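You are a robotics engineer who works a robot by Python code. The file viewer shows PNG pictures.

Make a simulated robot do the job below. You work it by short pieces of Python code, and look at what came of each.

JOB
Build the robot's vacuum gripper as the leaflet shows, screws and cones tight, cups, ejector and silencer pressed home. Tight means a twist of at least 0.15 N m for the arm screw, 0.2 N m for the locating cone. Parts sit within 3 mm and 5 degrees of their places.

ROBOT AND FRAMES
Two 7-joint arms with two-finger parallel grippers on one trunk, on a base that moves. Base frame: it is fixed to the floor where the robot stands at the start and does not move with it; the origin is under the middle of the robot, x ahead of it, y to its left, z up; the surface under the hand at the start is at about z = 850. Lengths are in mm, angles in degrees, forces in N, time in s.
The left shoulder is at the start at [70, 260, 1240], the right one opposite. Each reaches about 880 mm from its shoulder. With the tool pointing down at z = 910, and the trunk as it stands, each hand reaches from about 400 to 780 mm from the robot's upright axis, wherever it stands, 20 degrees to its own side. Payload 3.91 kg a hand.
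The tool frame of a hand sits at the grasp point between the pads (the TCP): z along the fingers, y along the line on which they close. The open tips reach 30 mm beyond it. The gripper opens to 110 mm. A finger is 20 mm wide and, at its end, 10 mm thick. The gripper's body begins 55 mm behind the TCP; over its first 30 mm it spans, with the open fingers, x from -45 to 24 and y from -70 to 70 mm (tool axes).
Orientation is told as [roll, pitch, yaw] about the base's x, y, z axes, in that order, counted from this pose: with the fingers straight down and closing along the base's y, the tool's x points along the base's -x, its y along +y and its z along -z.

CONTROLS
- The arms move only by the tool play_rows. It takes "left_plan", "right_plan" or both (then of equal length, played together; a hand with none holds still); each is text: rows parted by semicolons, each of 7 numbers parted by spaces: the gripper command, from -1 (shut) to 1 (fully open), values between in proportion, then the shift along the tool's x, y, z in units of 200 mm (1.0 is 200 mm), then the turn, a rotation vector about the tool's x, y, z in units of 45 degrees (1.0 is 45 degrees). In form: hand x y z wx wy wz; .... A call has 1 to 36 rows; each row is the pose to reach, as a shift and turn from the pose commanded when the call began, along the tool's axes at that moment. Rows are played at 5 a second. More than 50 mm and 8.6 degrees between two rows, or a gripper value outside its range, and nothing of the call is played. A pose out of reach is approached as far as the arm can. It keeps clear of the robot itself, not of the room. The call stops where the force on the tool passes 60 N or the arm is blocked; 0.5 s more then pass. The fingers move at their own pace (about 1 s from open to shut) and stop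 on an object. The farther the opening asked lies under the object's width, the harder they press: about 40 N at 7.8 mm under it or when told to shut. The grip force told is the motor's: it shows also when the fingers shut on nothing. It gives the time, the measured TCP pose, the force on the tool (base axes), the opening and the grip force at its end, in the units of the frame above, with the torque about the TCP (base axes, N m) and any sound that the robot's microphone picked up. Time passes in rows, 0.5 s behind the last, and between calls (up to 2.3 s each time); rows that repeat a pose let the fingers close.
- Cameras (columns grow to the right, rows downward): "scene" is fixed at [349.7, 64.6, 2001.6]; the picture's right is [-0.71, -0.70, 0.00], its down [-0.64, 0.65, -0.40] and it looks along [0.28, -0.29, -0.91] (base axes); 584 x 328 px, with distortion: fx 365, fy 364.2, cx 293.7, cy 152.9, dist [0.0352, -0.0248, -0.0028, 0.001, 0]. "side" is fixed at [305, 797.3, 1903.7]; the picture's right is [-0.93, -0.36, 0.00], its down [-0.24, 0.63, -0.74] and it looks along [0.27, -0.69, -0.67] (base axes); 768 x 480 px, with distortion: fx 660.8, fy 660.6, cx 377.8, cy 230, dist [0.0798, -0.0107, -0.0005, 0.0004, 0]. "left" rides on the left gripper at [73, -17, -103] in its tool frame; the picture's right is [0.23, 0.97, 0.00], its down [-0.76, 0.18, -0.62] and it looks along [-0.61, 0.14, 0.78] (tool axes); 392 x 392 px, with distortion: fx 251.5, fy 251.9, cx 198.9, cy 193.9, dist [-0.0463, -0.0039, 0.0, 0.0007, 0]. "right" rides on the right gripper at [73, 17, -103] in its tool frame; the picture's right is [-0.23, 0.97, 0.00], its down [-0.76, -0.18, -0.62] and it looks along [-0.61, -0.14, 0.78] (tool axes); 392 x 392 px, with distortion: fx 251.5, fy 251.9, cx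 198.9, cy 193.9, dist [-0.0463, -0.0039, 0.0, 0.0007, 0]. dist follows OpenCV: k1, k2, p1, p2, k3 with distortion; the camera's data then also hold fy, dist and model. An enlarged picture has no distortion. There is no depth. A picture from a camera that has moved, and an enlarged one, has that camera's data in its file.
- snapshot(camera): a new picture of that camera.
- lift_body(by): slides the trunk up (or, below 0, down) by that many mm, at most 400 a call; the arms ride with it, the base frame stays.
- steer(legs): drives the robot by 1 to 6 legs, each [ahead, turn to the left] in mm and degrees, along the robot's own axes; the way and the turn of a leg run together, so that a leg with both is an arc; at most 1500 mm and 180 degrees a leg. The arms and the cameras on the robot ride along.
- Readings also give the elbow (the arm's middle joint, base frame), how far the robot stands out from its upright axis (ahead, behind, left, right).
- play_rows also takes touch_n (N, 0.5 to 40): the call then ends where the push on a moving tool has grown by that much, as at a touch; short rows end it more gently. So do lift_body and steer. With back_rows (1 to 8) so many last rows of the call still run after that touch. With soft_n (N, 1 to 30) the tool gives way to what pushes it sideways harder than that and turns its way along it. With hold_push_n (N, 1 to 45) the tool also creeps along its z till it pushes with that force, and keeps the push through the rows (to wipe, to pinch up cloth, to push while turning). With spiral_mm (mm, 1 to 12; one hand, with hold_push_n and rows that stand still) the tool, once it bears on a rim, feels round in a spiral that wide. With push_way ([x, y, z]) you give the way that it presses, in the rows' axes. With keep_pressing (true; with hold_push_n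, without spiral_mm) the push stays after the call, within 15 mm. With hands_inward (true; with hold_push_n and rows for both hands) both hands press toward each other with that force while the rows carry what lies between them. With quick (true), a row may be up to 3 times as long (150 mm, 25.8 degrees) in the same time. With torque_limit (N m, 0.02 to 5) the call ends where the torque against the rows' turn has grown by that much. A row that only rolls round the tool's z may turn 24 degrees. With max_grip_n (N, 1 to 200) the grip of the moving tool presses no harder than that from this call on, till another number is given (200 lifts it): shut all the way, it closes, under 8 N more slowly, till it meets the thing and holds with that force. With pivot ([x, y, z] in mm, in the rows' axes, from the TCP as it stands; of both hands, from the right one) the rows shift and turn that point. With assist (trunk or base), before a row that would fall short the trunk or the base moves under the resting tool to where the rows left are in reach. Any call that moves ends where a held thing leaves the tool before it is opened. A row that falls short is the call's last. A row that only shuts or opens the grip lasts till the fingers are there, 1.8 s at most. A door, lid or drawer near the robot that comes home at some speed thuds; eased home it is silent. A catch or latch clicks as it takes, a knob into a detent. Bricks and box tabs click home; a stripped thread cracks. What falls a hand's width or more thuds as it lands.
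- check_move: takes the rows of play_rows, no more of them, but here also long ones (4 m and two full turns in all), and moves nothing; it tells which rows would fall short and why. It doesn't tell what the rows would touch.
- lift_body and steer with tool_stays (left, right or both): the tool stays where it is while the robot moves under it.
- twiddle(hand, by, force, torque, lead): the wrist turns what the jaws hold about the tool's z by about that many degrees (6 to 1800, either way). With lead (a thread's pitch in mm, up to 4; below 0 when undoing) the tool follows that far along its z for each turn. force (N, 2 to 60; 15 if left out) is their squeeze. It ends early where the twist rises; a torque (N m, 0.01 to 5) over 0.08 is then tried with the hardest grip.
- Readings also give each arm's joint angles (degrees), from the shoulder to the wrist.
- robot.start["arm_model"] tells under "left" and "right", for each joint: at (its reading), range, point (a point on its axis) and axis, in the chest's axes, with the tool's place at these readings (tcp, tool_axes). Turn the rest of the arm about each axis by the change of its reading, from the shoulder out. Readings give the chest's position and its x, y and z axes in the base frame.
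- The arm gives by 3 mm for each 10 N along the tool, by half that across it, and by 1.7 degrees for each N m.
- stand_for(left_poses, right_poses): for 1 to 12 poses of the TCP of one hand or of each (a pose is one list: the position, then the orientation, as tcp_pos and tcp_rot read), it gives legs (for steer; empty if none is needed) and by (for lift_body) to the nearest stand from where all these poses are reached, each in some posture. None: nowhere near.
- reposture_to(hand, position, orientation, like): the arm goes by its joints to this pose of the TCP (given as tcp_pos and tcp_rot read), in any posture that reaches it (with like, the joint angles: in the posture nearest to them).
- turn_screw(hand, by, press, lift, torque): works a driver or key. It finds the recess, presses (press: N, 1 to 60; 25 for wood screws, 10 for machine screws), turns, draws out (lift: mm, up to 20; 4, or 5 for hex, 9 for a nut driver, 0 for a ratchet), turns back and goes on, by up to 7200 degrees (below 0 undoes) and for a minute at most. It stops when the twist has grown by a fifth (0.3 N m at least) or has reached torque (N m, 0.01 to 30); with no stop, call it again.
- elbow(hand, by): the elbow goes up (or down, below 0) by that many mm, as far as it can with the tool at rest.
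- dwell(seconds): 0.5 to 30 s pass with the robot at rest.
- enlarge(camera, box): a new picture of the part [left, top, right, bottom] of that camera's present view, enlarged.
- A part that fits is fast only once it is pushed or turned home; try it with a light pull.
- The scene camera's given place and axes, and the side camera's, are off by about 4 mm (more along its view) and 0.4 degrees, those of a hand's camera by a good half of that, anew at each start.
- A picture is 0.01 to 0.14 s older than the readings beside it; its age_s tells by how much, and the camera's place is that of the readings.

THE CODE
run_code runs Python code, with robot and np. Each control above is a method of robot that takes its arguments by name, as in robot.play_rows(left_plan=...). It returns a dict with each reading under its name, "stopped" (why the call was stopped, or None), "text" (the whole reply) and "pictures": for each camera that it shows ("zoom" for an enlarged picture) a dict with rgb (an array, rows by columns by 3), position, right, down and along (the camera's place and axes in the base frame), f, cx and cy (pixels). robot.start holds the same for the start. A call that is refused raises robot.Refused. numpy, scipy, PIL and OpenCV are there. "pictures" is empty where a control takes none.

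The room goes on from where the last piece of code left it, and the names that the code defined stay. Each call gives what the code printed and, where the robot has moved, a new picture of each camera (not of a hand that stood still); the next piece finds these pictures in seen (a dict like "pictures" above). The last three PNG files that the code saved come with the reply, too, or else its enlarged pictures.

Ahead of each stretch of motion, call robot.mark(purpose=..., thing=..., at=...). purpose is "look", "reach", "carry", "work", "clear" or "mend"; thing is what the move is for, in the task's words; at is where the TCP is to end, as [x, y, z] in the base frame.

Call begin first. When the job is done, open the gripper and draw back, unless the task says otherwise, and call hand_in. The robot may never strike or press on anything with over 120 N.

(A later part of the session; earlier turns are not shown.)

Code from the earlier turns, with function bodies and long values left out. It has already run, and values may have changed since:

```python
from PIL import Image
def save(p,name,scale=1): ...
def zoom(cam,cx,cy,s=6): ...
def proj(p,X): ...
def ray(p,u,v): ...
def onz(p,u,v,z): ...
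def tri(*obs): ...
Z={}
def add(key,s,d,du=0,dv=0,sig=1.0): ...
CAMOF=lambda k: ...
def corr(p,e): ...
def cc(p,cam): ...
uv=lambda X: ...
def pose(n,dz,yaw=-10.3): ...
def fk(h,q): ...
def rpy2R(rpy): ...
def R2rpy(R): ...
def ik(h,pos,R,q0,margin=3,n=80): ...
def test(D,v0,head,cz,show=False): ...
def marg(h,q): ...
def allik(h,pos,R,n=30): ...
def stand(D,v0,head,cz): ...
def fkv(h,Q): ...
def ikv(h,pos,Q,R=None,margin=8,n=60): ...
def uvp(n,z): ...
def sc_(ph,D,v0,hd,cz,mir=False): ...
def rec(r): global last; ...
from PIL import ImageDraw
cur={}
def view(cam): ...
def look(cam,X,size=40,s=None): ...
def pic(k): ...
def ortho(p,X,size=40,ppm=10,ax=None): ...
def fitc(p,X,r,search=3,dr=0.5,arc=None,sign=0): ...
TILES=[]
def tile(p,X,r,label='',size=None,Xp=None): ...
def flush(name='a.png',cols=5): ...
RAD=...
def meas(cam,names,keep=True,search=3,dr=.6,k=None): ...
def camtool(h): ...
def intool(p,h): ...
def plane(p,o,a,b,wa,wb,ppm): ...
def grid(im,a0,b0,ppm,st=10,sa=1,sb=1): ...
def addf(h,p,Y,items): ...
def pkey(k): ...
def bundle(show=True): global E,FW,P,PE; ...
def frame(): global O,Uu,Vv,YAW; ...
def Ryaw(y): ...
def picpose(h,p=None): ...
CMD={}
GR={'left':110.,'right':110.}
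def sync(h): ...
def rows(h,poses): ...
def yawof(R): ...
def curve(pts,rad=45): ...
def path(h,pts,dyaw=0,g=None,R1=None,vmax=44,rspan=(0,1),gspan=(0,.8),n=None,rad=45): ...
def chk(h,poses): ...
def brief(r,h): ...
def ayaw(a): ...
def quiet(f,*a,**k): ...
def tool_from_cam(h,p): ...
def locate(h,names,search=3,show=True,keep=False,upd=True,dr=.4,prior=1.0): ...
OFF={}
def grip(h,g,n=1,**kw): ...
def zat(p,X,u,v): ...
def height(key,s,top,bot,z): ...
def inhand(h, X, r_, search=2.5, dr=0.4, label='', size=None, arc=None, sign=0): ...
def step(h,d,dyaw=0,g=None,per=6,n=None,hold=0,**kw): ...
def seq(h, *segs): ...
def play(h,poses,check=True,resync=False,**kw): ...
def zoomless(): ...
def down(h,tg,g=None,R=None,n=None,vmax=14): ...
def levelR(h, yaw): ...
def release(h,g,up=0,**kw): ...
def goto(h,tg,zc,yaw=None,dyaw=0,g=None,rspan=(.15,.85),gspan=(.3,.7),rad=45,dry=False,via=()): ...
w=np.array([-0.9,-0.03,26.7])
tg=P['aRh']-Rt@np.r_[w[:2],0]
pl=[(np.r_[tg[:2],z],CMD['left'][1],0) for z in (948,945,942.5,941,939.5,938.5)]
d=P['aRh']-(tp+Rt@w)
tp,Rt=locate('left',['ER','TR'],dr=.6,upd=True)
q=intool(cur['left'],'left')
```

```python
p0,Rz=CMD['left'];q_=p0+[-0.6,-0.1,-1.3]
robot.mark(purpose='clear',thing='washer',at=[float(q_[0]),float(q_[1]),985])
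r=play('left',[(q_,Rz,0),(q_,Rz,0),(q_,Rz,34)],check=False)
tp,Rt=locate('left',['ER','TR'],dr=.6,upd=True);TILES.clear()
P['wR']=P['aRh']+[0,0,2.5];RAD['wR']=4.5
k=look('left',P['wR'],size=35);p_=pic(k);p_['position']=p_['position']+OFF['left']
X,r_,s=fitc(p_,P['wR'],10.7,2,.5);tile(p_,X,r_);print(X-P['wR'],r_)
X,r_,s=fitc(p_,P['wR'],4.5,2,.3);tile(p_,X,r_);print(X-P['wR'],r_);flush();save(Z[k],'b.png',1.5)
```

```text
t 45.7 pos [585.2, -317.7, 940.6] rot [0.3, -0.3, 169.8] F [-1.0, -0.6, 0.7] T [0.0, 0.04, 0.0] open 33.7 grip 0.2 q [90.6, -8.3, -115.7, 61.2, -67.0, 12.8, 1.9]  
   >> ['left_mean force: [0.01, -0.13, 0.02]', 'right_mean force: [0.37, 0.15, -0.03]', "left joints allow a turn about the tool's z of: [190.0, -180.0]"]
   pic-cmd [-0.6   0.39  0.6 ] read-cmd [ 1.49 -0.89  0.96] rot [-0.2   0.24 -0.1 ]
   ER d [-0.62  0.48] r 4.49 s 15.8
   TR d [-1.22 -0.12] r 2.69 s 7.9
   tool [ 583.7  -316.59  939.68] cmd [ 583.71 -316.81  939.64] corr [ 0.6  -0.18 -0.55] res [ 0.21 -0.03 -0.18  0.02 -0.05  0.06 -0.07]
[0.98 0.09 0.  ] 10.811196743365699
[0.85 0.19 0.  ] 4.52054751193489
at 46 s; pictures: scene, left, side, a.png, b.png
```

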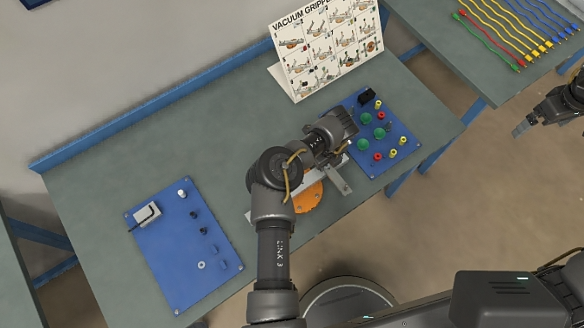

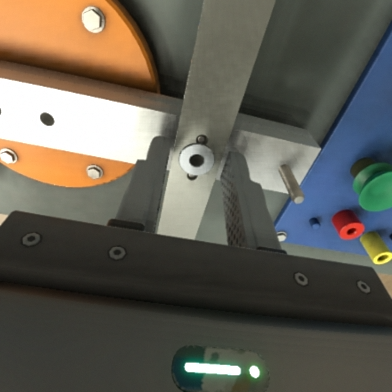

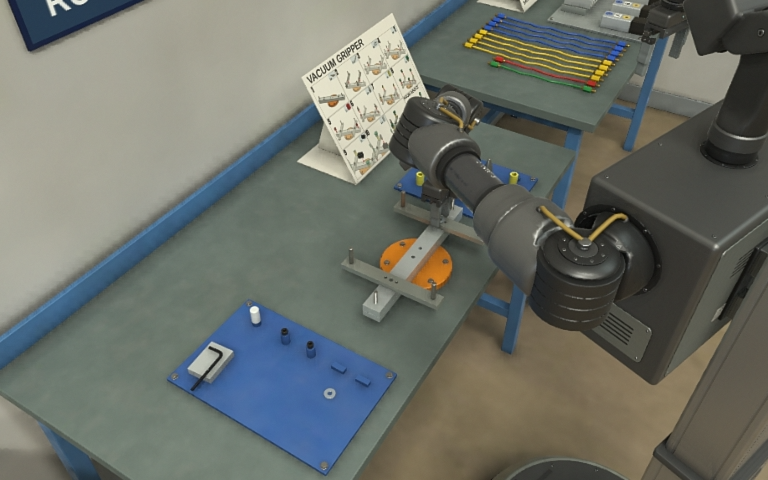

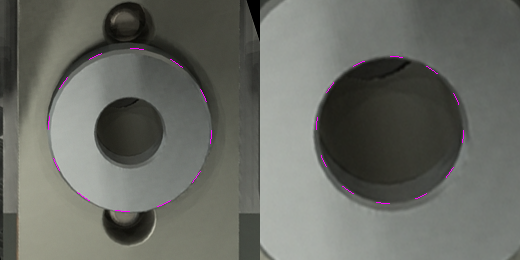

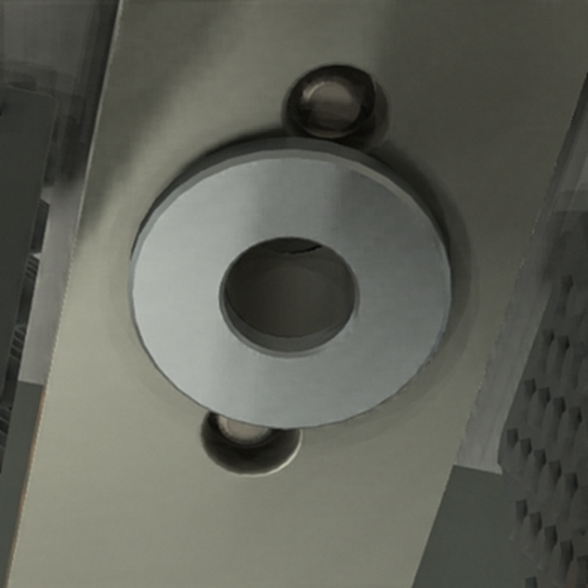

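```python
P['wR']=X.copy()
tg=np.r_[P['W2'][:2],905]
robot.mark(purpose='reach',thing='washer',at=[float(tg[0]),float(tg[1]),888])
r=goto('left',tg,992,yaw=YAW+180,g=34)
tp,Rt=locate('left',['W2'],keep=True);flush()
```

```text
t 50.0 pos [645.5, 166.5, 904.8] rot [0.3, -0.3, 169.8] F [0.3, 0.0, -1.0] T [0.02, -0.02, 0.01] open 33.7 grip 0.0 q [92.8, 66.3, -123.8, 115.7, -60.8, -11.7, -24.1]  
   >> ["left joints allow a turn about the tool's z of: [150.0, -190.0]"]
   pic-cmd [ 2.16  0.35 -0.32] read-cmd [ 2.1  -0.63 -0.2 ] rot [-0.18  0.44 -0.16]
   W2 d [ 0.76 -0.39] r 4.49 s 11.1
   tool [644.85 167.85 904.79] cmd [643.4  167.13 905.  ] corr [-0.71  0.37  0.11] res [-0.   -0.01  0.    0.12 -0.01]
at 50 s; pictures: scene, left, side, a.png
```

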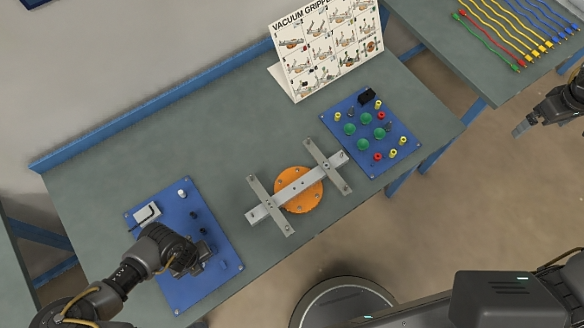

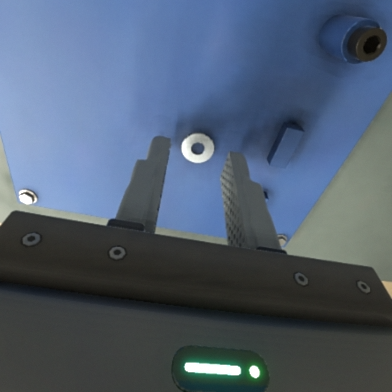

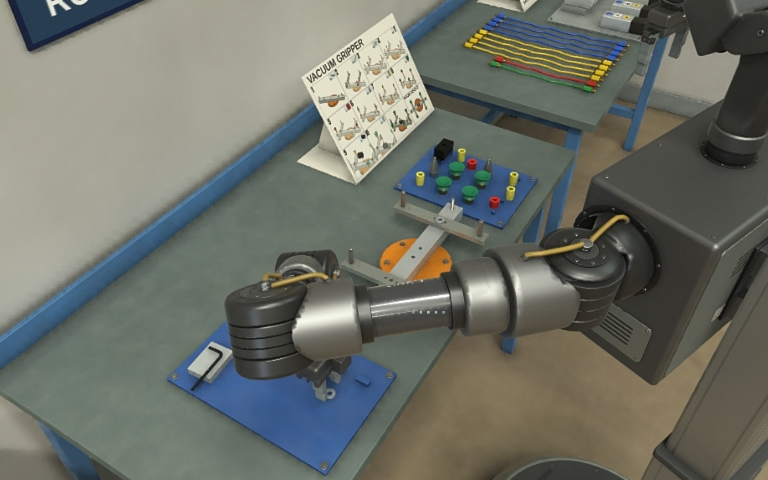

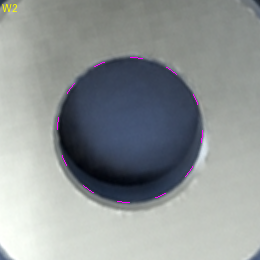

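```python
Rn=levelR('left',YAW+180);tg=P['W2']
pl=[(np.r_[tg[:2],z],Rn,34) for z in (900.5,896,892,889.5,888,887,886)]
r=play('left',pl,touch_n=2.5)
r=grip('left',0)
view('left');w=inhand('left',[0,0,28.1],4.5,label='hole')[0];flush()
q=intool(cur['left'],'left');save(zoom('left',*proj(q,w),5),'b.png',1.5)
```

```text
t 52.1 pos [642.2, 167.3, 887.7] rot [-0.1, 0.1, 169.8] F [-0.8, 0.2, -0.1] T [0.0, 0.0, 0.0] open 33.7 grip 0.2 q [90.0, 65.3, -124.0, 114.7, -58.5, -13.7, -24.5] STOP stopped in row 7 (left hand): the force on the tool changed by as much as was asked; the commanded pose now lies on the row's line, as far along as the tool got
   >> ["left joints allow a turn about the tool's z of: [150.0, -190.0]", "stopped in row 7 (left hand): the force on the tool changed by as much as was asked; the commanded pose now lies on the row's line, as far along as the tool got"]
   now [643.4  167.13 887.41] pic [642.18 167.35 887.12]
t 52.9 pos [641.0, 166.6, 888.7] rot [-0.1, 0.1, 169.8] F [-0.3, 1.2, 0.5] T [-0.03, -0.03, 0.01] open 20.7 grip 40.0 q [90.0, 65.4, -124.1, 114.8, -58.5, -13.8, -24.5]  
   >> ['left_mean force: [0.05, -0.32, 0.4]', 'right_mean force: [0.06, 0.1, -0.43]', "left joints allow a turn about the tool's z of: [150.0, -190.0]"]
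   pic-cmd [-2.87 -0.14  0.79] read-cmd [-2.4  -0.53  1.29] rot [-0.05  0.28 -0.17]
   inhand hole [ 2.22 -0.13 28.1 ] r 4.48 s 11.2
at 53 s; pictures: scene, left, side, a.png, b.png
```

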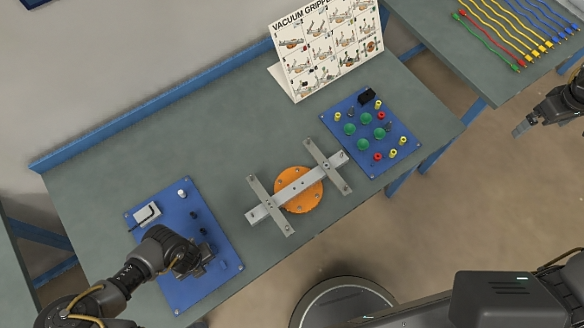

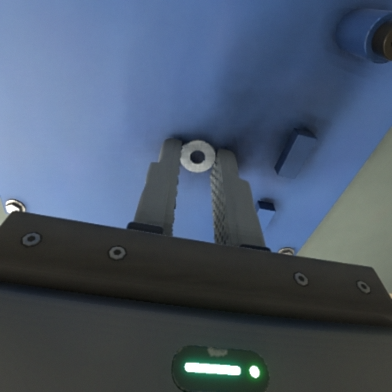

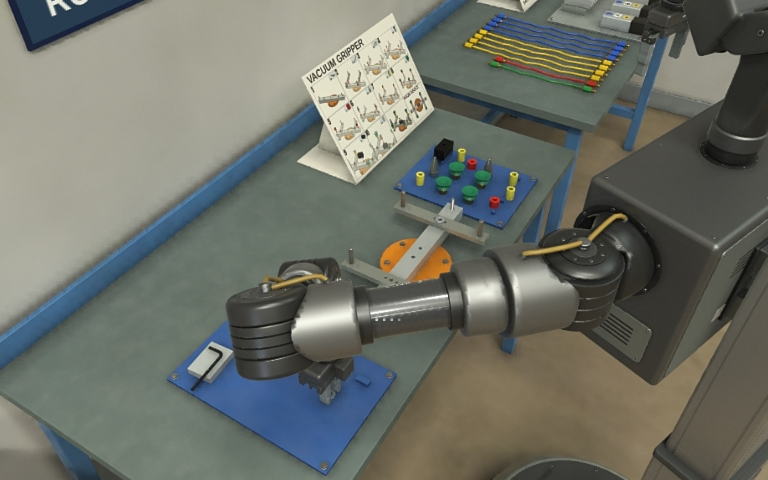

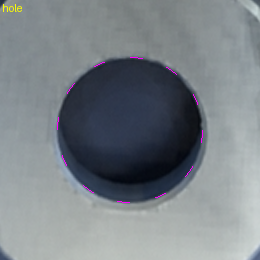

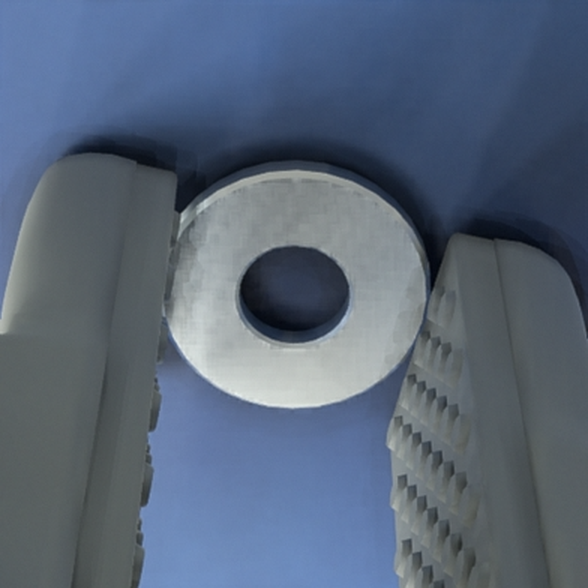

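```python
y1=YAW+180;CMD['left']=(CMD['left'][0]+[-1.2,0,0.4],CMD['left'][1])
tg=P['aLh']-Ryaw(y1)@np.r_[w[:2],0];tg[2]=946
robot.mark(purpose='carry',thing='washer',at=[float(tg[0]),float(tg[1]),940])
r=goto('left',tg,992,yaw=y1)
tp,Rt=locate('left',['aLhf','EL','TL'],dr=.6,keep=True)
w2=inhand('left',w,4.5,label='hole')[0];flush()
print(P['aLh']-(tp+Rt@w))
```

```text
t 55.8 pos [618.6, -101.0, 946.8] rot [-0.2, 0.1, 169.8] F [0.6, -0.2, 0.7] T [-0.01, 0.0, -0.01] open 20.7 grip 40.2 q [93.9, 26.2, -114.3, 105.1, -67.4, -2.4, 7.6]  
   >> ["left joints allow a turn about the tool's z of: [180.0, -160.0]"]
   pic-cmd [-1.59 -0.85  0.51] read-cmd [-1.13 -1.91  0.8 ] rot [ 0.16 -0.06 -0.13]
   aLhf d [ 0.66 -0.27] r 3.40 s 7.6
   EL d [0.32 0.32] r 4.42 s 10.5
   TL d [ 0.42 -0.01] r 2.68 s 15.3
   tool [ 617.85 -100.    946.79] cmd [619.73 -99.09 946.  ] corr [-0.29 -0.06  0.27] res [ 0.25 -0.34 -0.13  0.1  -0.01  0.06 -0.15  0.    0.05]
   inhand hole [ 1.95 -0.25 28.1 ] r 4.63 s 8.1
[ 1.85  0.84 -9.43]
at 56 s; pictures: scene, left, side, a.png
```

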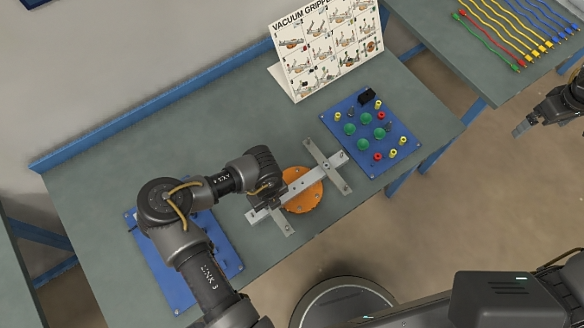

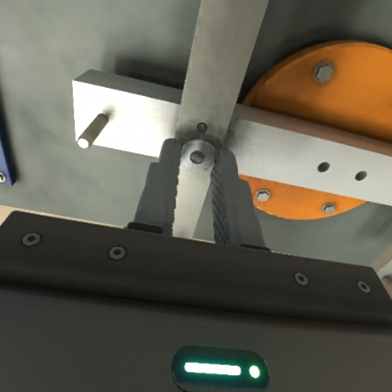

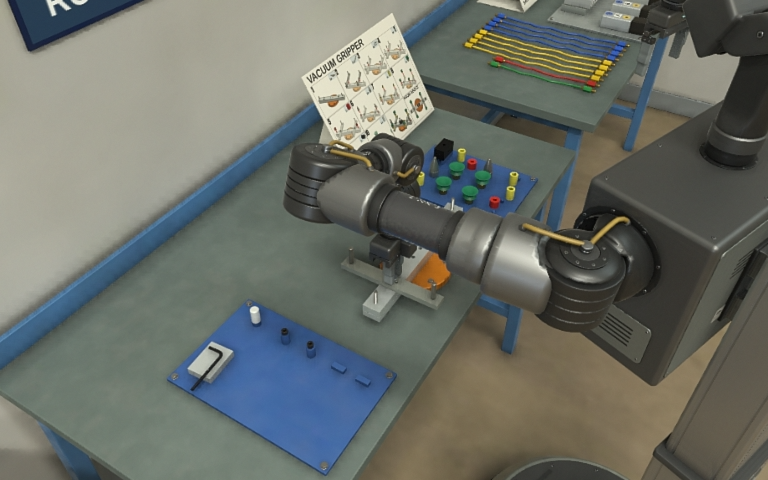

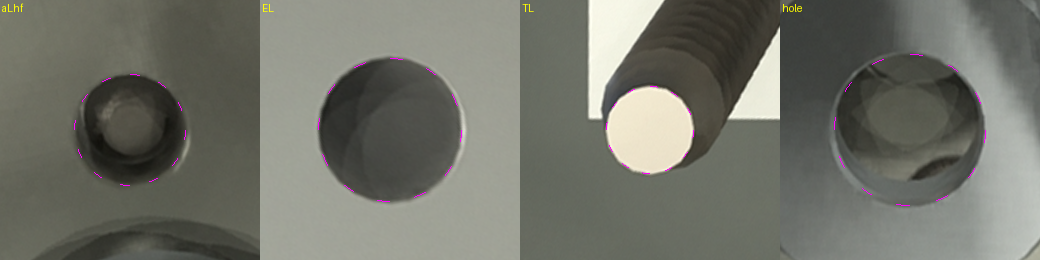

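```python
for n in ('aLh','aLhf','aLhn'): P[n]=P[n]+[0.1,-0.35,0]
d=P['aLh']-(tp+Rt@w);q_=np.r_[tp[:2]+d[:2],941.0];Rz=CMD['left'][1]
r=play('left',[(q_+[0,0,3],Rz,0),(q_,Rz,0)],check=False)
tp,Rt=locate('left',['EL','TL'],dr=.6);TILES.clear()
print(P['aLh']-(tp+Rt@w))
q=intool(cur['left'],'left');save(zoom('left',*proj(q,w),6),'b.png',1.5)
```

```text
t 56.7 pos [620.4, -99.7, 941.8] rot [-0.2, 0.1, 169.8] F [0.4, -0.3, 0.5] T [0.0, 0.01, -0.01] open 20.7 grip 39.8 q [93.3, 26.3, -114.5, 104.4, -67.1, -2.7, 6.8]  
   >> ["left joints allow a turn about the tool's z of: [180.0, -170.0]"]
   pic-cmd [0.29 0.95 1.52] read-cmd [ 0.6  -0.19  0.8 ] rot [ 0.12  0.03 -0.16]
   EL d [-0.8  -0.57] r 4.46 s 10.9
   TL d [-0.5   0.77] r 2.70 s 15.4
   tool [620.04 -98.76 941.37] cmd [619.8  -99.51 941.  ] corr [-0.05 -0.2  -1.16] res [-0.11 -0.01  0.12 -0.   -0.01  0.07 -0.06]
[-0.2  -0.73 -4.01]
at 57 s; pictures: scene, left, side, b.png
```

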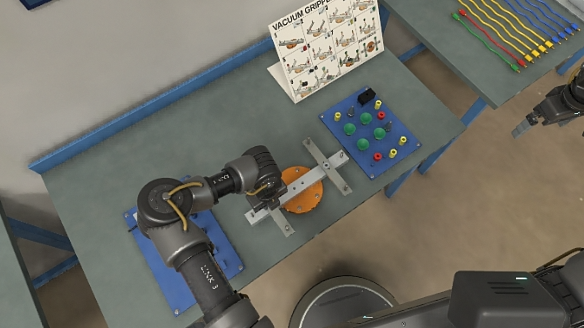

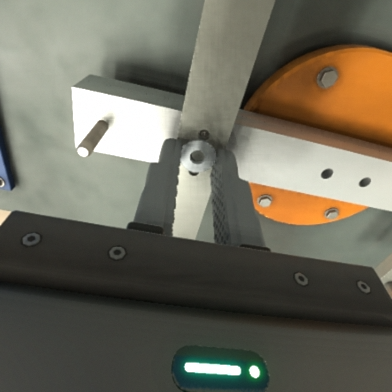

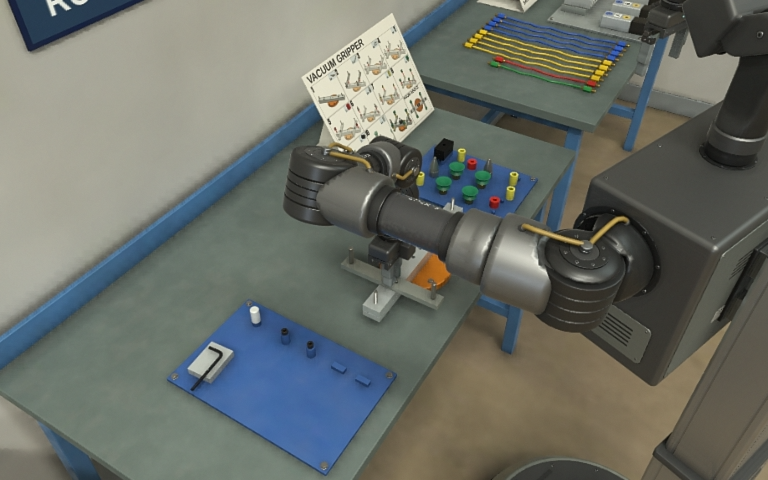

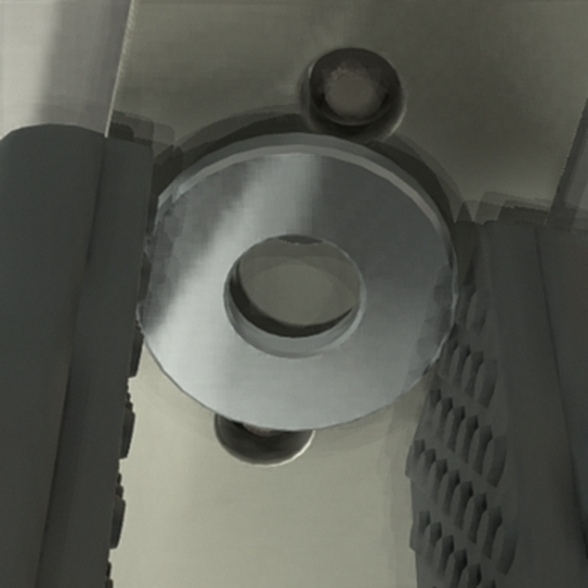

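```python
p0,Rz=CMD['left'];q_=p0+[-0.15,-0.6,-1.3]
robot.mark(purpose='clear',thing='washer',at=[float(q_[0]),float(q_[1]),985])
r=play('left',[(q_,Rz,0),(q_,Rz,0),(q_,Rz,34)],check=False)
tp,Rt=locate('left',['EL','TL'],dr=.6,upd=True);TILES.clear()
P['wL']=P['aLh']+[0,0,2.5];RAD['wL']=4.5
k=look('left',P['wL'],size=35);p_=pic(k);p_['position']=p_['position']+OFF['left']
X,r_,s=fitc(p_,P['wL'],10.7,2,.5);tile(p_,X,r_);print(X-P['wL'],r_)
X,r_,s=fitc(p_,P['wL'],4.5,2,.3);tile(p_,X,r_);print(X-P['wL'],r_);P['wL']=X
tg=np.r_[P['S2'][:2],930]
robot.mark(purpose='reach',thing='arm screw',at=[float(tg[0]),float(tg[1]),917])
r=goto('left',tg,992,yaw=YAW+180,g=26)
tp,Rt=locate('left',['S2'],keep=True);flush()
k=look('left',P['S2']-[0,0,8],size=40);save(Z[k],'b.png',1.5)
```

```text
t 57.6 pos [621.4, -100.3, 940.6] rot [0.2, -0.3, 169.7] F [0.2, 0.4, -0.2] T [-0.02, -0.03, -0.03] open 33.3 grip 0.2 q [93.0, 26.4, -114.4, 103.8, -66.7, -2.5, 6.2]  
   >> ['left_mean force: [0.02, 0.12, -0.1]', 'right_mean force: [0.05, 0.07, 0.06]', "left joints allow a turn about the tool's z of: [180.0, -170.0]"]
   pic-cmd [ 2.49 -0.17  0.73] read-cmd [ 1.51 -0.94  0.53] rot [-0.27  0.37 -0.04]
   EL d [ 0.36 -0.89] r 4.47 s 10.8
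   TL d [0.51 0.67] r 2.70 s 14.9
   tool [621.13 -99.53 939.49] cmd [619.89 -99.36 940.07] corr [-1.26  0.   -1.31] res [-0.04 -0.02  0.04  0.01 -0.02  0.03 -0.15]
[0.62 0.16 0.  ] 10.819394581583822
[0.27 0.38 0.  ] 4.661962362361923
t 60.3 pos [712.4, 99.5, 929.6] rot [0.2, 0.1, 169.7] F [0.3, 0.5, -0.6] T [-0.03, 0.04, -0.01] open 25.7 grip 0.1 q [95.6, 54.4, -120.8, 102.0, -63.5, -2.0, -23.9]  
   >> ["left joints allow a turn about the tool's z of: [150.0, -200.0]"]
   pic-cmd [ 0.63  0.19 -1.08] read-cmd [-1.21  0.62 -0.4 ] rot [-0.17  0.16 -0.14]
   S2 d [ 1.11 -0.35] r 6.46 s 8.2
   tool [713.45  99.44 929.48] cmd [713.61  98.88 930.  ] corr [-0.8   0.36  0.56] res [-0.   -0.01  0.    0.04 -0.  ]
at 60 s; pictures: scene, left, side, a.png, b.png
```

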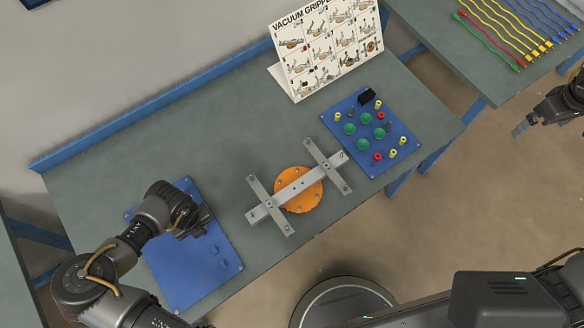

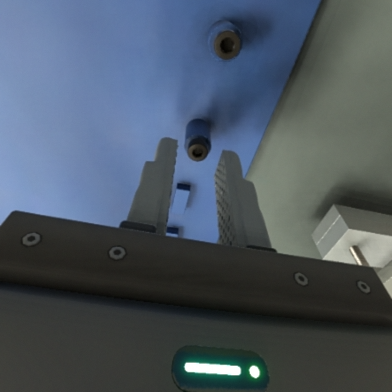

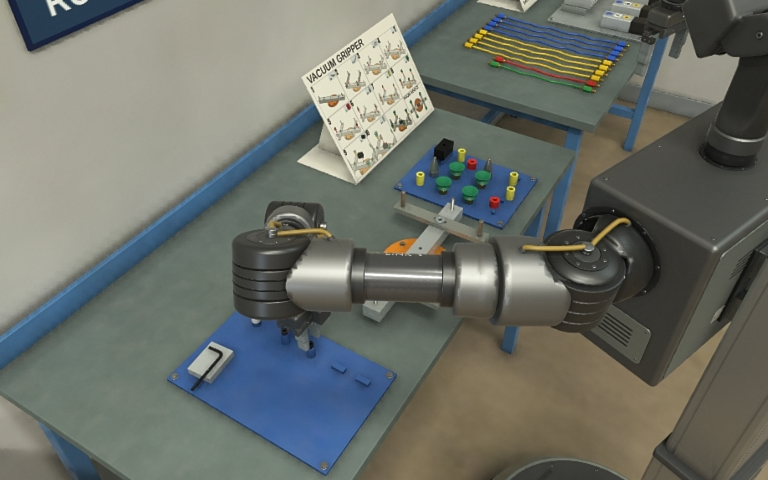

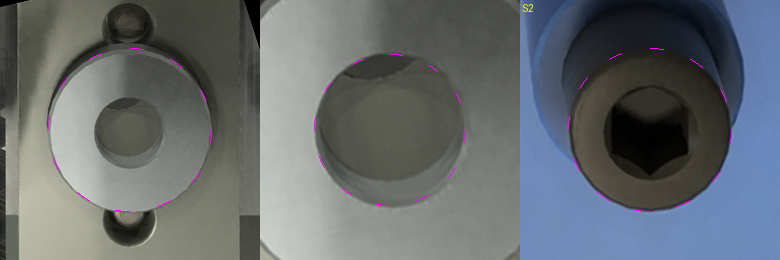

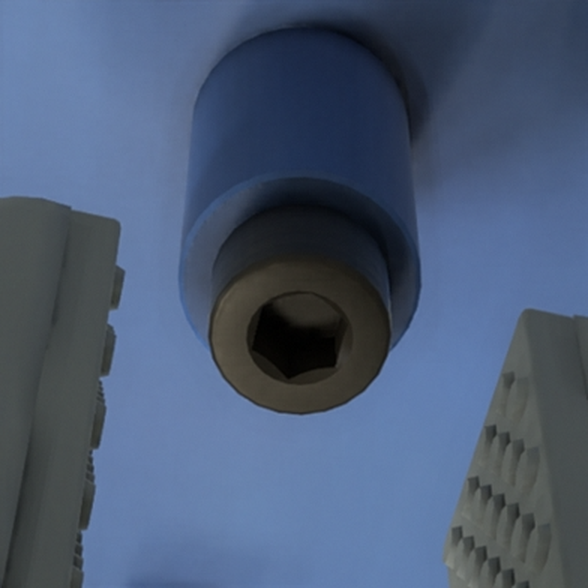

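```python
tg=np.r_[P['S2'][:2],917.0]
pl=down('left',tg,n=3);pl+=[pl[-1]]+[(pl[-1][0],pl[-1][1],0)]
r=play('left',pl)
assert 10<r['left_opening']<14
view('left');sh,_=inhand('left',[0,0,24.4],6.45,label='head')
y1=YAW+180;HRt=(P['wR']+P['HR'])/2;tg=HRt-Ryaw(y1)@np.r_[sh[:2],0];tg[2]=978
robot.mark(purpose='carry',thing='arm screw',at=[float(tg[0]),float(tg[1]),955])
p0=CMD['left'][0]
pl=path('left',[np.r_[p0[:2],1015],np.r_[tg[:2],1015],tg],R1=Ryaw(y1),rspan=(.25,.8),rad=40)
print([np.round(p_-p0,1).tolist() for p_,_,_ in pl[:5]])
r=play('left',pl)
tp,Rt=locate('left',['wR','ER','TR'],dr=.5)
sh2,_=inhand('left',sh,6.45,label='head');flush()
q=intool(cur['left'],'left');z_=zoom('left',*proj(q,[0,0,50]),4.5);save(z_,'b.png',2)
```

```text
t 62.1 pos [715.1, 97.6, 917.9] rot [0.2, 0.1, 169.7] F [-0.5, 0.4, 2.4] T [0.01, -0.02, 0.01] open 10.2 grip 40.0 q [93.9, 53.7, -120.8, 100.6, -62.2, -2.6, -24.5]  
   >> ['left_mean force: [0.04, 0.1, 0.45]', 'right_mean force: [0.11, -0.31, -0.09]', "left joints allow a turn about the tool's z of: [150.0, -200.0]"]
   pic-cmd [ 1.97 -0.95  0.2 ] read-cmd [ 1.49 -1.28  0.9 ] rot [-0.21  0.14 -0.09]
   inhand head [-0.4  -0.13 24.4 ] r 6.43 s 5.2
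[[0.0, 0.0, 5.0], [0.0, 0.0, 20.0], [0.0, 0.0, 45.0], [-1.7, -5.5, 78.9], [-12.7, -40.5, 97.0]]
t 66.0 pos [583.2, -317.3, 980.1] rot [0.2, 0.1, 169.7] F [0.1, -0.6, 0.5] T [0.01, 0.01, 0.0] open 10.3 grip 39.7 q [96.1, -7.7, -116.3, 65.4, -67.1, 16.6, 5.0]  
   >> ["left joints allow a turn about the tool's z of: [200.0, -170.0]"]
   pic-cmd [0.12 0.61 2.02] read-cmd [-0.37 -0.56  2.1 ] rot [-0.14  0.09 -0.16]
   wR d [-0.72  0.79] r 4.68 s 8.3
   ER d [-0.2  1.3] r 4.50 s 15.4
   TR d [-0.79  0.37] r 2.69 s 7.9
   tool [ 583.78 -316.93  978.95] cmd [ 583.57 -316.74  978.  ] corr [ 0.1  -0.8  -1.07] res [-0.12  0.01  0.27 -0.02 -0.04  0.02  0.05 -0.03 -0.06]
   inhand head [-0.32 -0.28 24.4 ] r 6.41 s 5.1
at 66 s; pictures: scene, left, side, a.png, b.png
```

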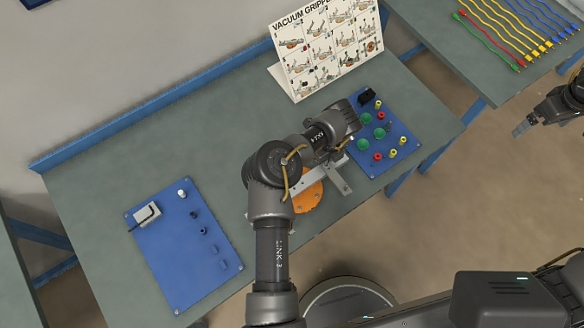

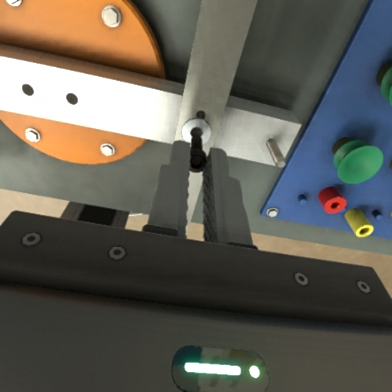

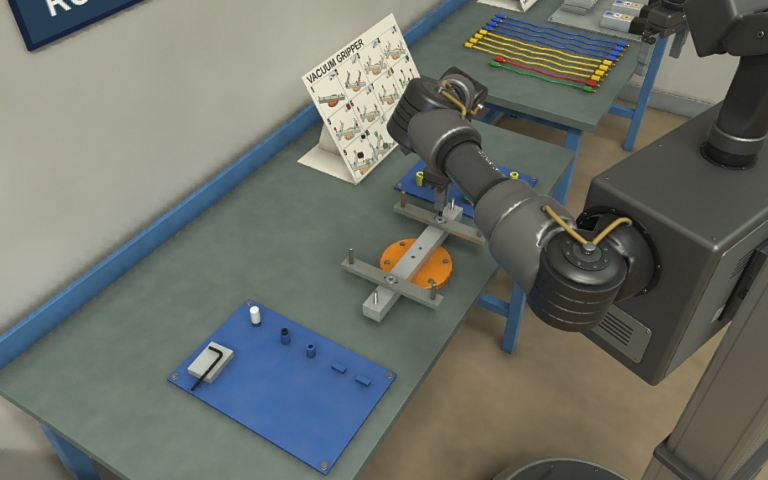

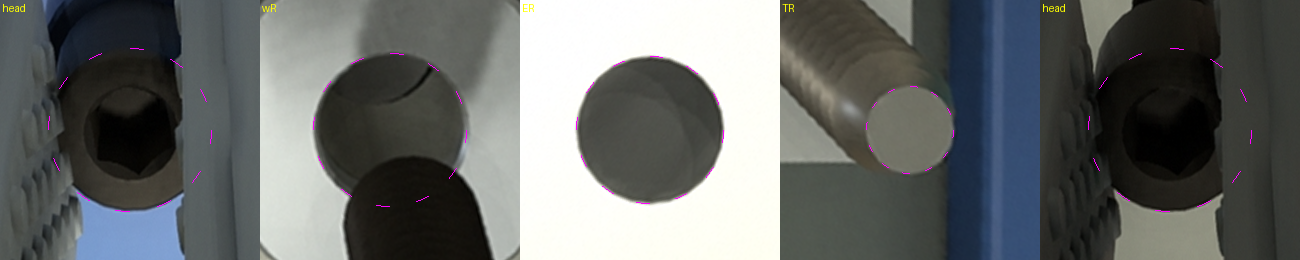

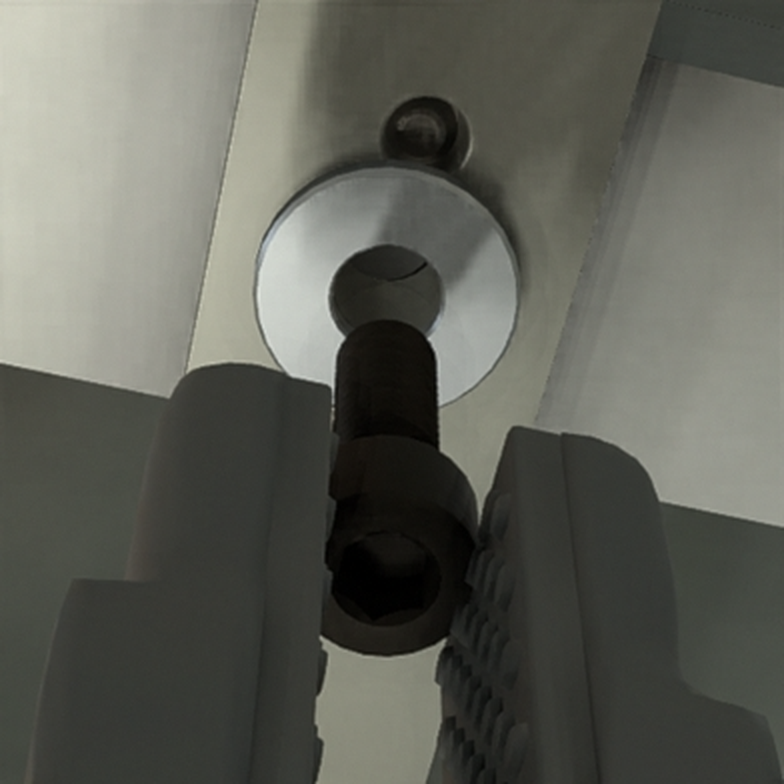

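```python
def over(p,circles,name=None,s=2,gain=1.0,crop=None):
    im=Image.fromarray(np.clip((np.asarray(p['rgb'])/255.)**(1/gain)*255,0,255).astype(np.uint8));im=im.resize((int(im.width*s),int(im.height*s)),Image.LANCZOS);d=ImageDraw.Draw(im)
    th=np.linspace(0,2*np.pi,36,endpoint=False)
    for X,r_ in circles:
        for a,b in proj(p,np.asarray(X)+r_*np.stack([np.cos(th),np.sin(th),0*th],1))*s: d.ellipse([a-.8,b-.8,a+.8,b+.8],fill=(255,0,255))
    if crop: im=im.crop(crop)
    if name: im.save(name)
    return im
sh=np.array([-0.35,-0.15,24.4])
over(intool(z_,'left'),[(sh,6.5),(sh+[0,0,8],6.5),(sh+[0,0,32],4),(sh+[0,0,20],4)],'a.png',2,2)
view('side');tip=tp+Rt@(sh+[0,0,33]);k=look('side',tip,s=6)
over(pic(k),[(tp+Rt@(sh+[0,0,32]),4),(P['wR'],4.5),(P['wR'],11)],'b.png',4,1.5,crop=(1136,560,1936,1260))
print(HRt-tip)
```

```text
[ -0.19   0.32 -17.02]
at 66 s; pictures: a.png, b.png
```

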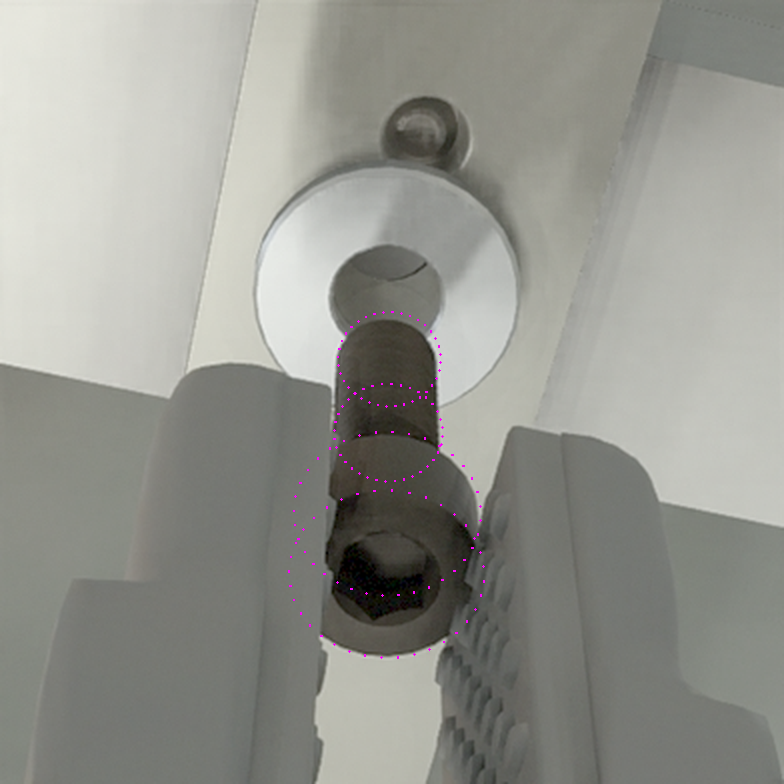

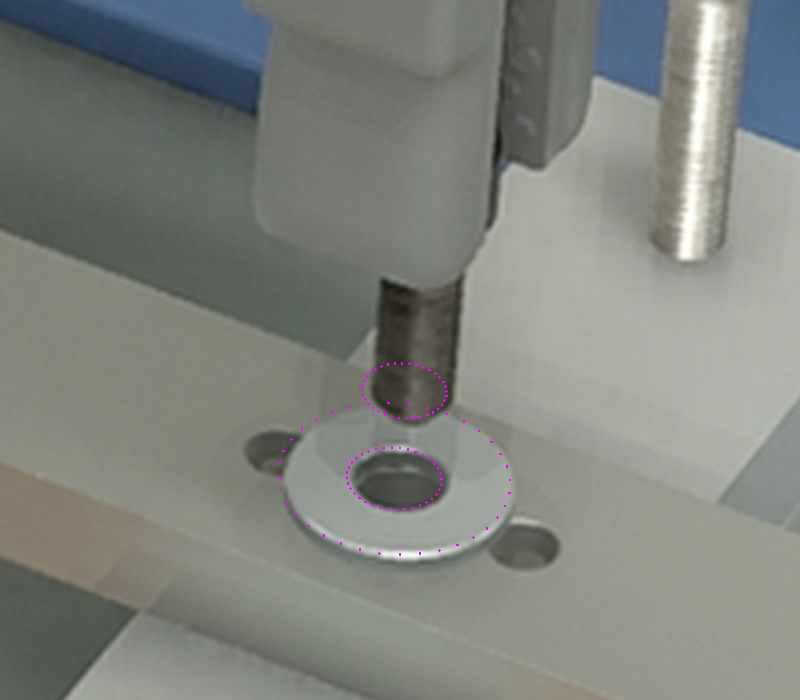

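```python
q_=tp[:2]+[0.35,0.25];Rz=CMD['left'][1]
pl=[(np.r_[q_,z],Rz,0) for z in (975,971.5,968,964.5,961,957.5,954.5,952,950,948)]
r=play('left',pl,touch_n=5)
tp,Rt=locate('left',['ER','TR'],dr=.5,upd=False);sh2,_=inhand('left',sh,6.45,label='head');TILES.clear()
q=intool(cur['left'],'left');z_=zoom('left',*proj(q,[0,0,35]),4.5);over(z_,[],'a.png',1.5,1.6)
view('side');k=look('side',P['wR']+[0,0,8],s=6);over(pic(k),[],'b.png',4,1.5,crop=(1136,560,1936,1260))
```

```text
t 68.5 pos [584.6, -316.9, 950.3] rot [0.0, -0.1, 169.8] F [0.3, 0.7, 0.1] T [0.01, 0.01, 0.03] open 10.3 grip 39.9 q [93.0, -8.5, -117.9, 63.0, -65.5, 15.2, 3.9] STOP stopped in row 10 (left hand): the force on the tool changed by as much as was asked; the commanded pose now lies on the row's line, as far along as the tool got
   >> ["left joints allow a turn about the tool's z of: [190.0, -180.0]", "stopped in row 10 (left hand): the force on the tool changed by as much as was asked; the commanded pose now lies on the row's line, as far along as the tool got"]
   now [ 584.13 -316.68  950.43] pic [ 583.88 -316.38  950.56]
   ER d [-0.77  0.82] r 4.52 s 15.6
   TR d [-0.84  0.02] r 2.69 s 7.8
   tool [ 584.3  -316.79  949.89] cmd [ 584.13 -316.68  950.43] corr [ 0.42 -0.4  -0.67] res [-0.08  0.03  0.08 -0.03  0.01 -0.02 -0.08]
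   inhand head [-0.65 -0.24 24.4 ] r 6.39 s 5.2
at 69 s; pictures: scene, left, side, a.png, b.png
```

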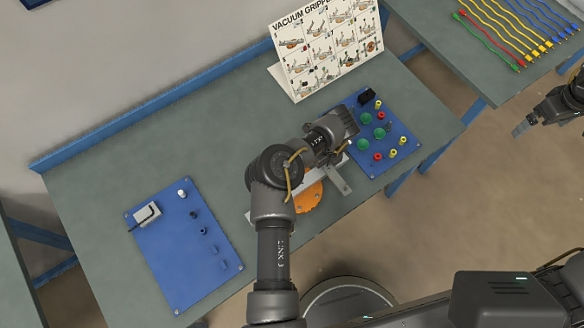

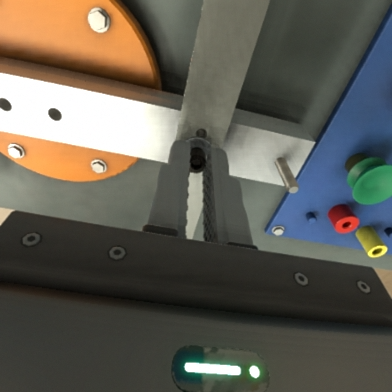

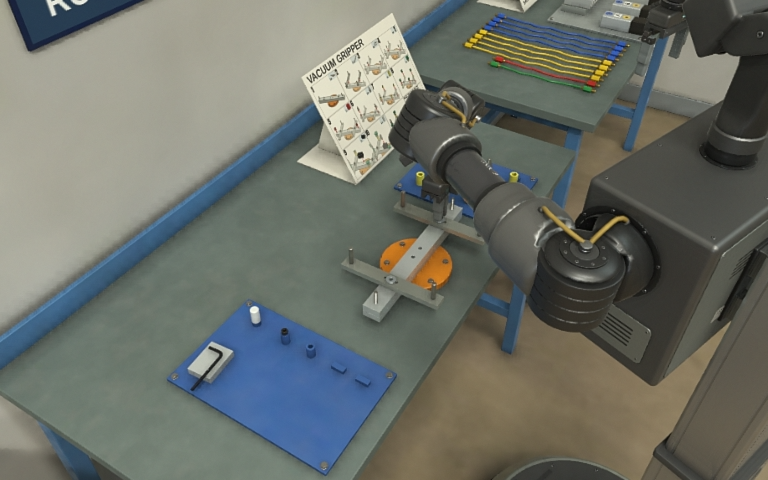

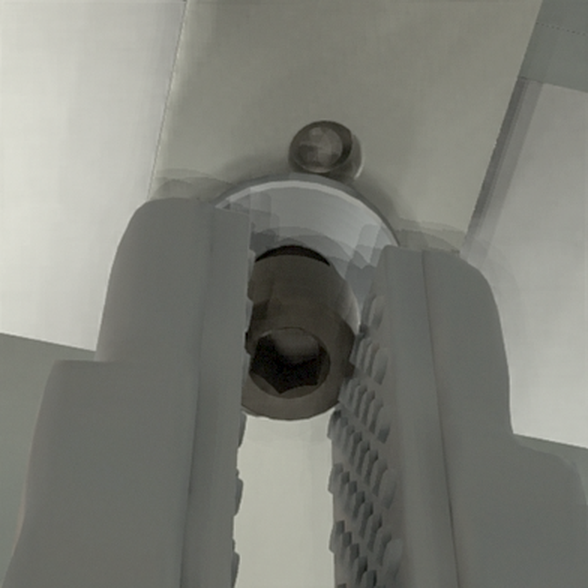

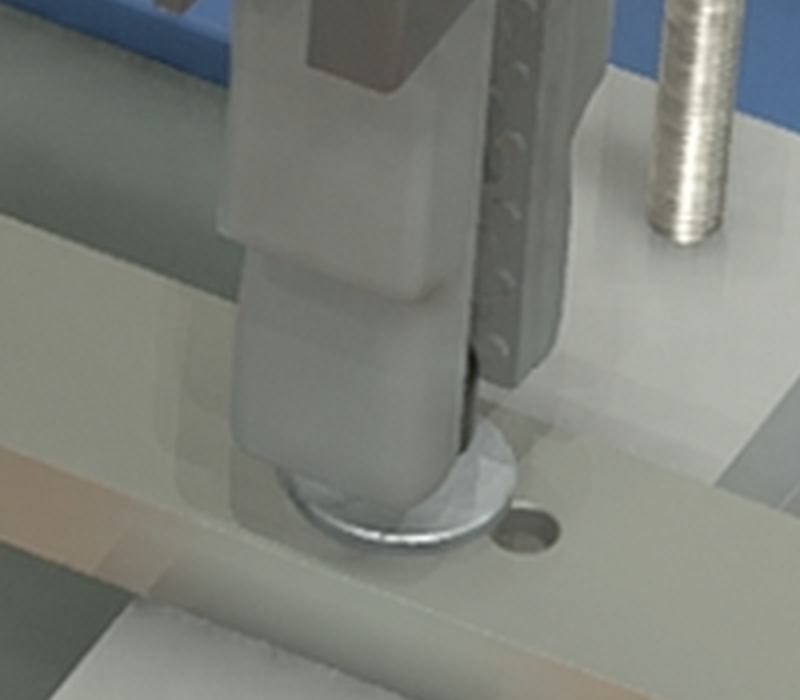

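```python
print(P['HR'],P['aRh'])
robot.mark(purpose='work',thing='arm screw',at=[float(P['HR'][0]),float(P['HR'][1]),944])
r=play('left',step('left',[-0.9,0.2,-0.6],n=1),check=False)
r=rec(robot.twiddle(hand='left',by=1800,force=15,torque=0.3,lead=1.25));brief(r,'left')
sync('left');GR['left']=r['left_opening'];print(CMD['left'][0],R2rpy(CMD['left'][1]))
q=intool(cur['left'],'left');z_=zoom('left',*proj(q,[0,0,35]),4.5);over(z_,[],'a.png',1.5,1.6)
view('side');k=look('side',P['wR']+[0,0,8],s=6);over(pic(k),[],'b.png',4,1.5,crop=(1136,560,1936,1260))
```

```text
[ 582.82 -316.56  897.3 ] [ 582.72 -316.72  909.26]
t 69.1 pos [584.6, -316.8, 950.3] rot [0.1, 0.0, 169.8] F [1.7, 0.1, 0.5] T [-0.02, 0.02, 0.0] open 10.3 grip 39.5 q [93.1, -8.4, -117.8, 63.2, -65.5, 15.0, 4.1]  
   >> ["left joints allow a turn about the tool's z of: [190.0, -180.0]"]
   pic-cmd [0.7  0.13 0.7 ] read-cmd [ 1.37 -0.32  0.47] rot [-0.06  0.17 -0.12]
t 134.6 pos [583.8, -316.8, 946.4] rot [-0.2, 0.9, -0.9] F [-0.9, 0.6, 0.3] T [-0.01, -0.01, 0.01] open 18.8 grip 0.0 q [98.5, -11.4, -132.2, 67.0, -50.6, 24.4, -157.0]  
   >> ['left_mean force: [0.06, 0.06, 0.04]', 'right_mean force: [0.01, -0.05, -0.06]', 'fingers rolled: 1250.0', 'strokes: 8']
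[ 583.93 -316.37  946.38] [-0.14  0.82 -0.93]
at 135 s; pictures: scene, left, side, a.png, b.png
```

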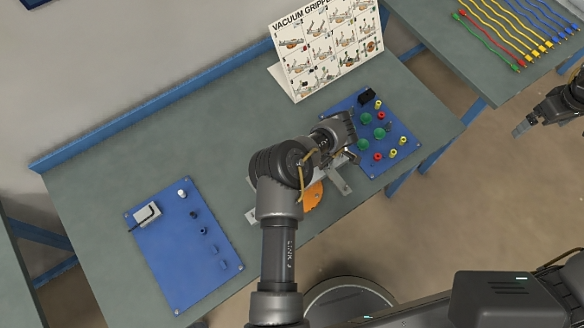

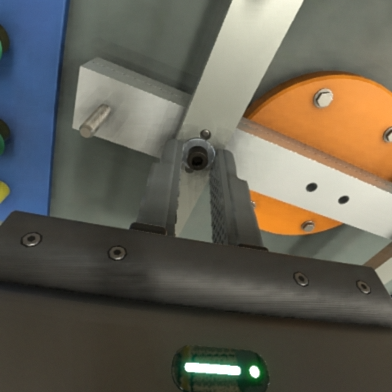

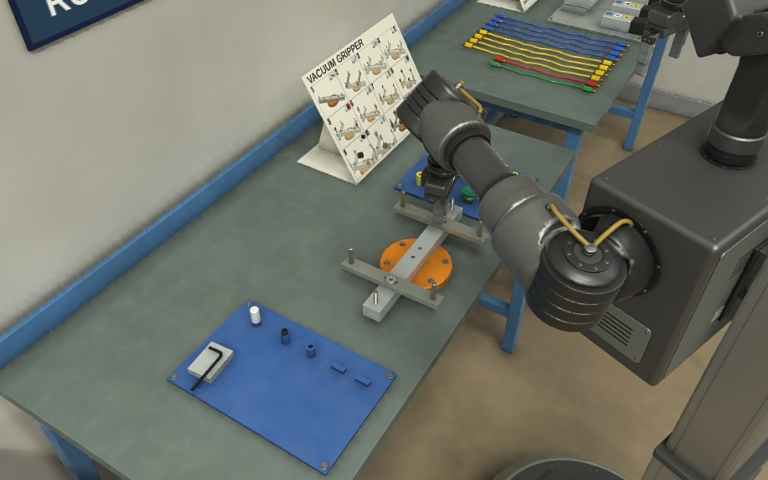

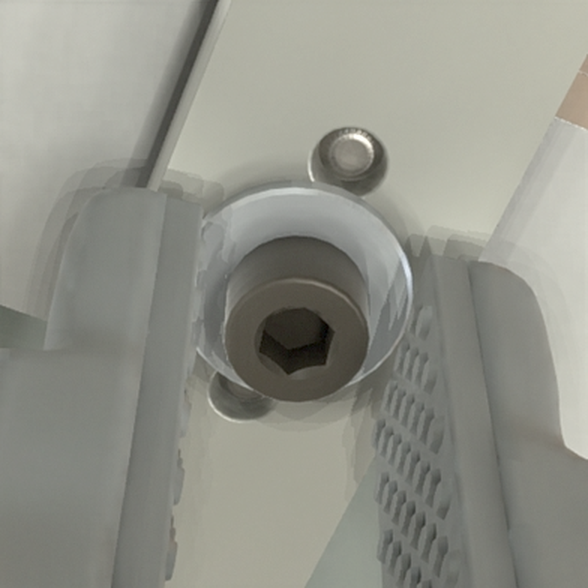

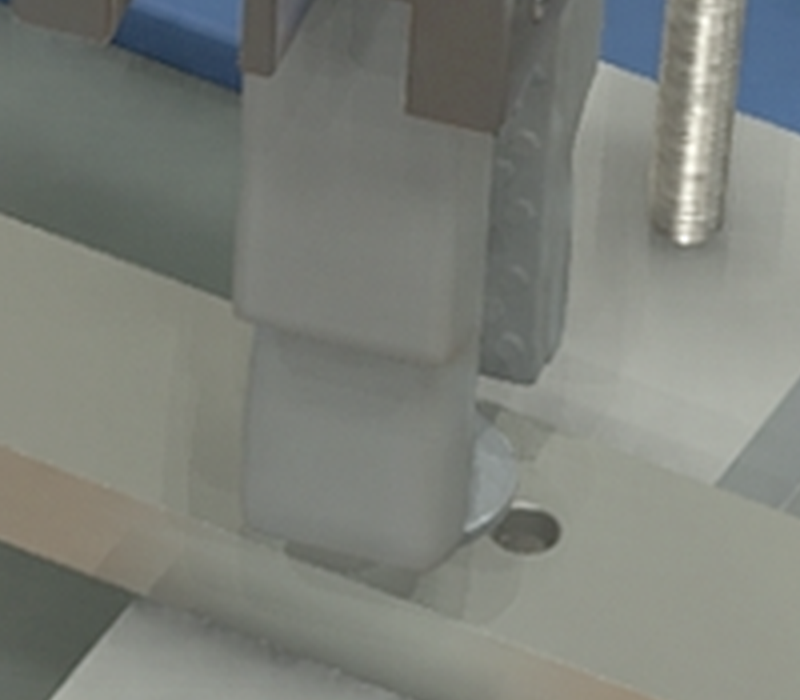

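```python
print(r['stopped'],[l for l in r['text'].split('\n') if not l.startswith(('left_','right_'))])
tp,Rt=locate('left',['ER','EL','TR'],dr=.5,upd=False,keep=True)
k=look('left',P['wR']+[0,0,6],size=35);p_=pic(k);p_['position']=p_['position']+OFF['left']
for z in (920,921,922,923):
    X,r_,s=fitc(p_,np.r_[P['HR'][:2],z],6.45,2,.3);print(z,X-P['HR'],r_,s)
tile(p_,X,r_)
X,r_,s=fitc(p_,P['wR'],10.8,2,.3);tile(p_,X,r_);print(X-P['HR'],r_);flush()
```

```text
None ['time_s: 134.6', 'trunk travel left (down, up): [-805.0, 135.0]', 'robot x, y, heading: [90.3, -23.6, -30.2]', 'stands out: [620.0, 284.0, 327.0, 599.0]', 'chest position: [92.7, -25.1, 1294.2]', 'chest axes: [[0.8648, -0.5021, -0.0002], [0.5021, 0.8648, 0.0002], [0.0001, -0.0003, 1.0]]', 'fingers rolled: 1250.0', 'strokes: 8']
   ER d [0.5  1.14] r 4.44 s 11.3
   EL d [0.49 1.3 ] r 4.44 s 11.2
   TR d [0.8  0.37] r 2.69 s 6.8
   tool [ 583.9  -316.59  945.66] cmd [ 583.93 -316.37  946.38] corr [-0.15 -0.65 -0.69] res [-0.06  0.   -0.09  0.02  0.29 -0.02 -0.   -0.03 -0.11]
920 [ 0.11  0.11 22.7 ] 6.35819310737857 6.700572672334163
921 [-0.45 -0.03 23.7 ] 6.3007072174953365 6.716996189775681
922 [-1.03 -0.14 24.7 ] 6.263668291770323 6.736445587319879
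923 [-1.61 -0.26 25.7 ] 6.214898965186999 6.754382644783281
[ 0.21 -0.05 14.46] 10.971304027881875
at 135 s; pictures: a.png
```

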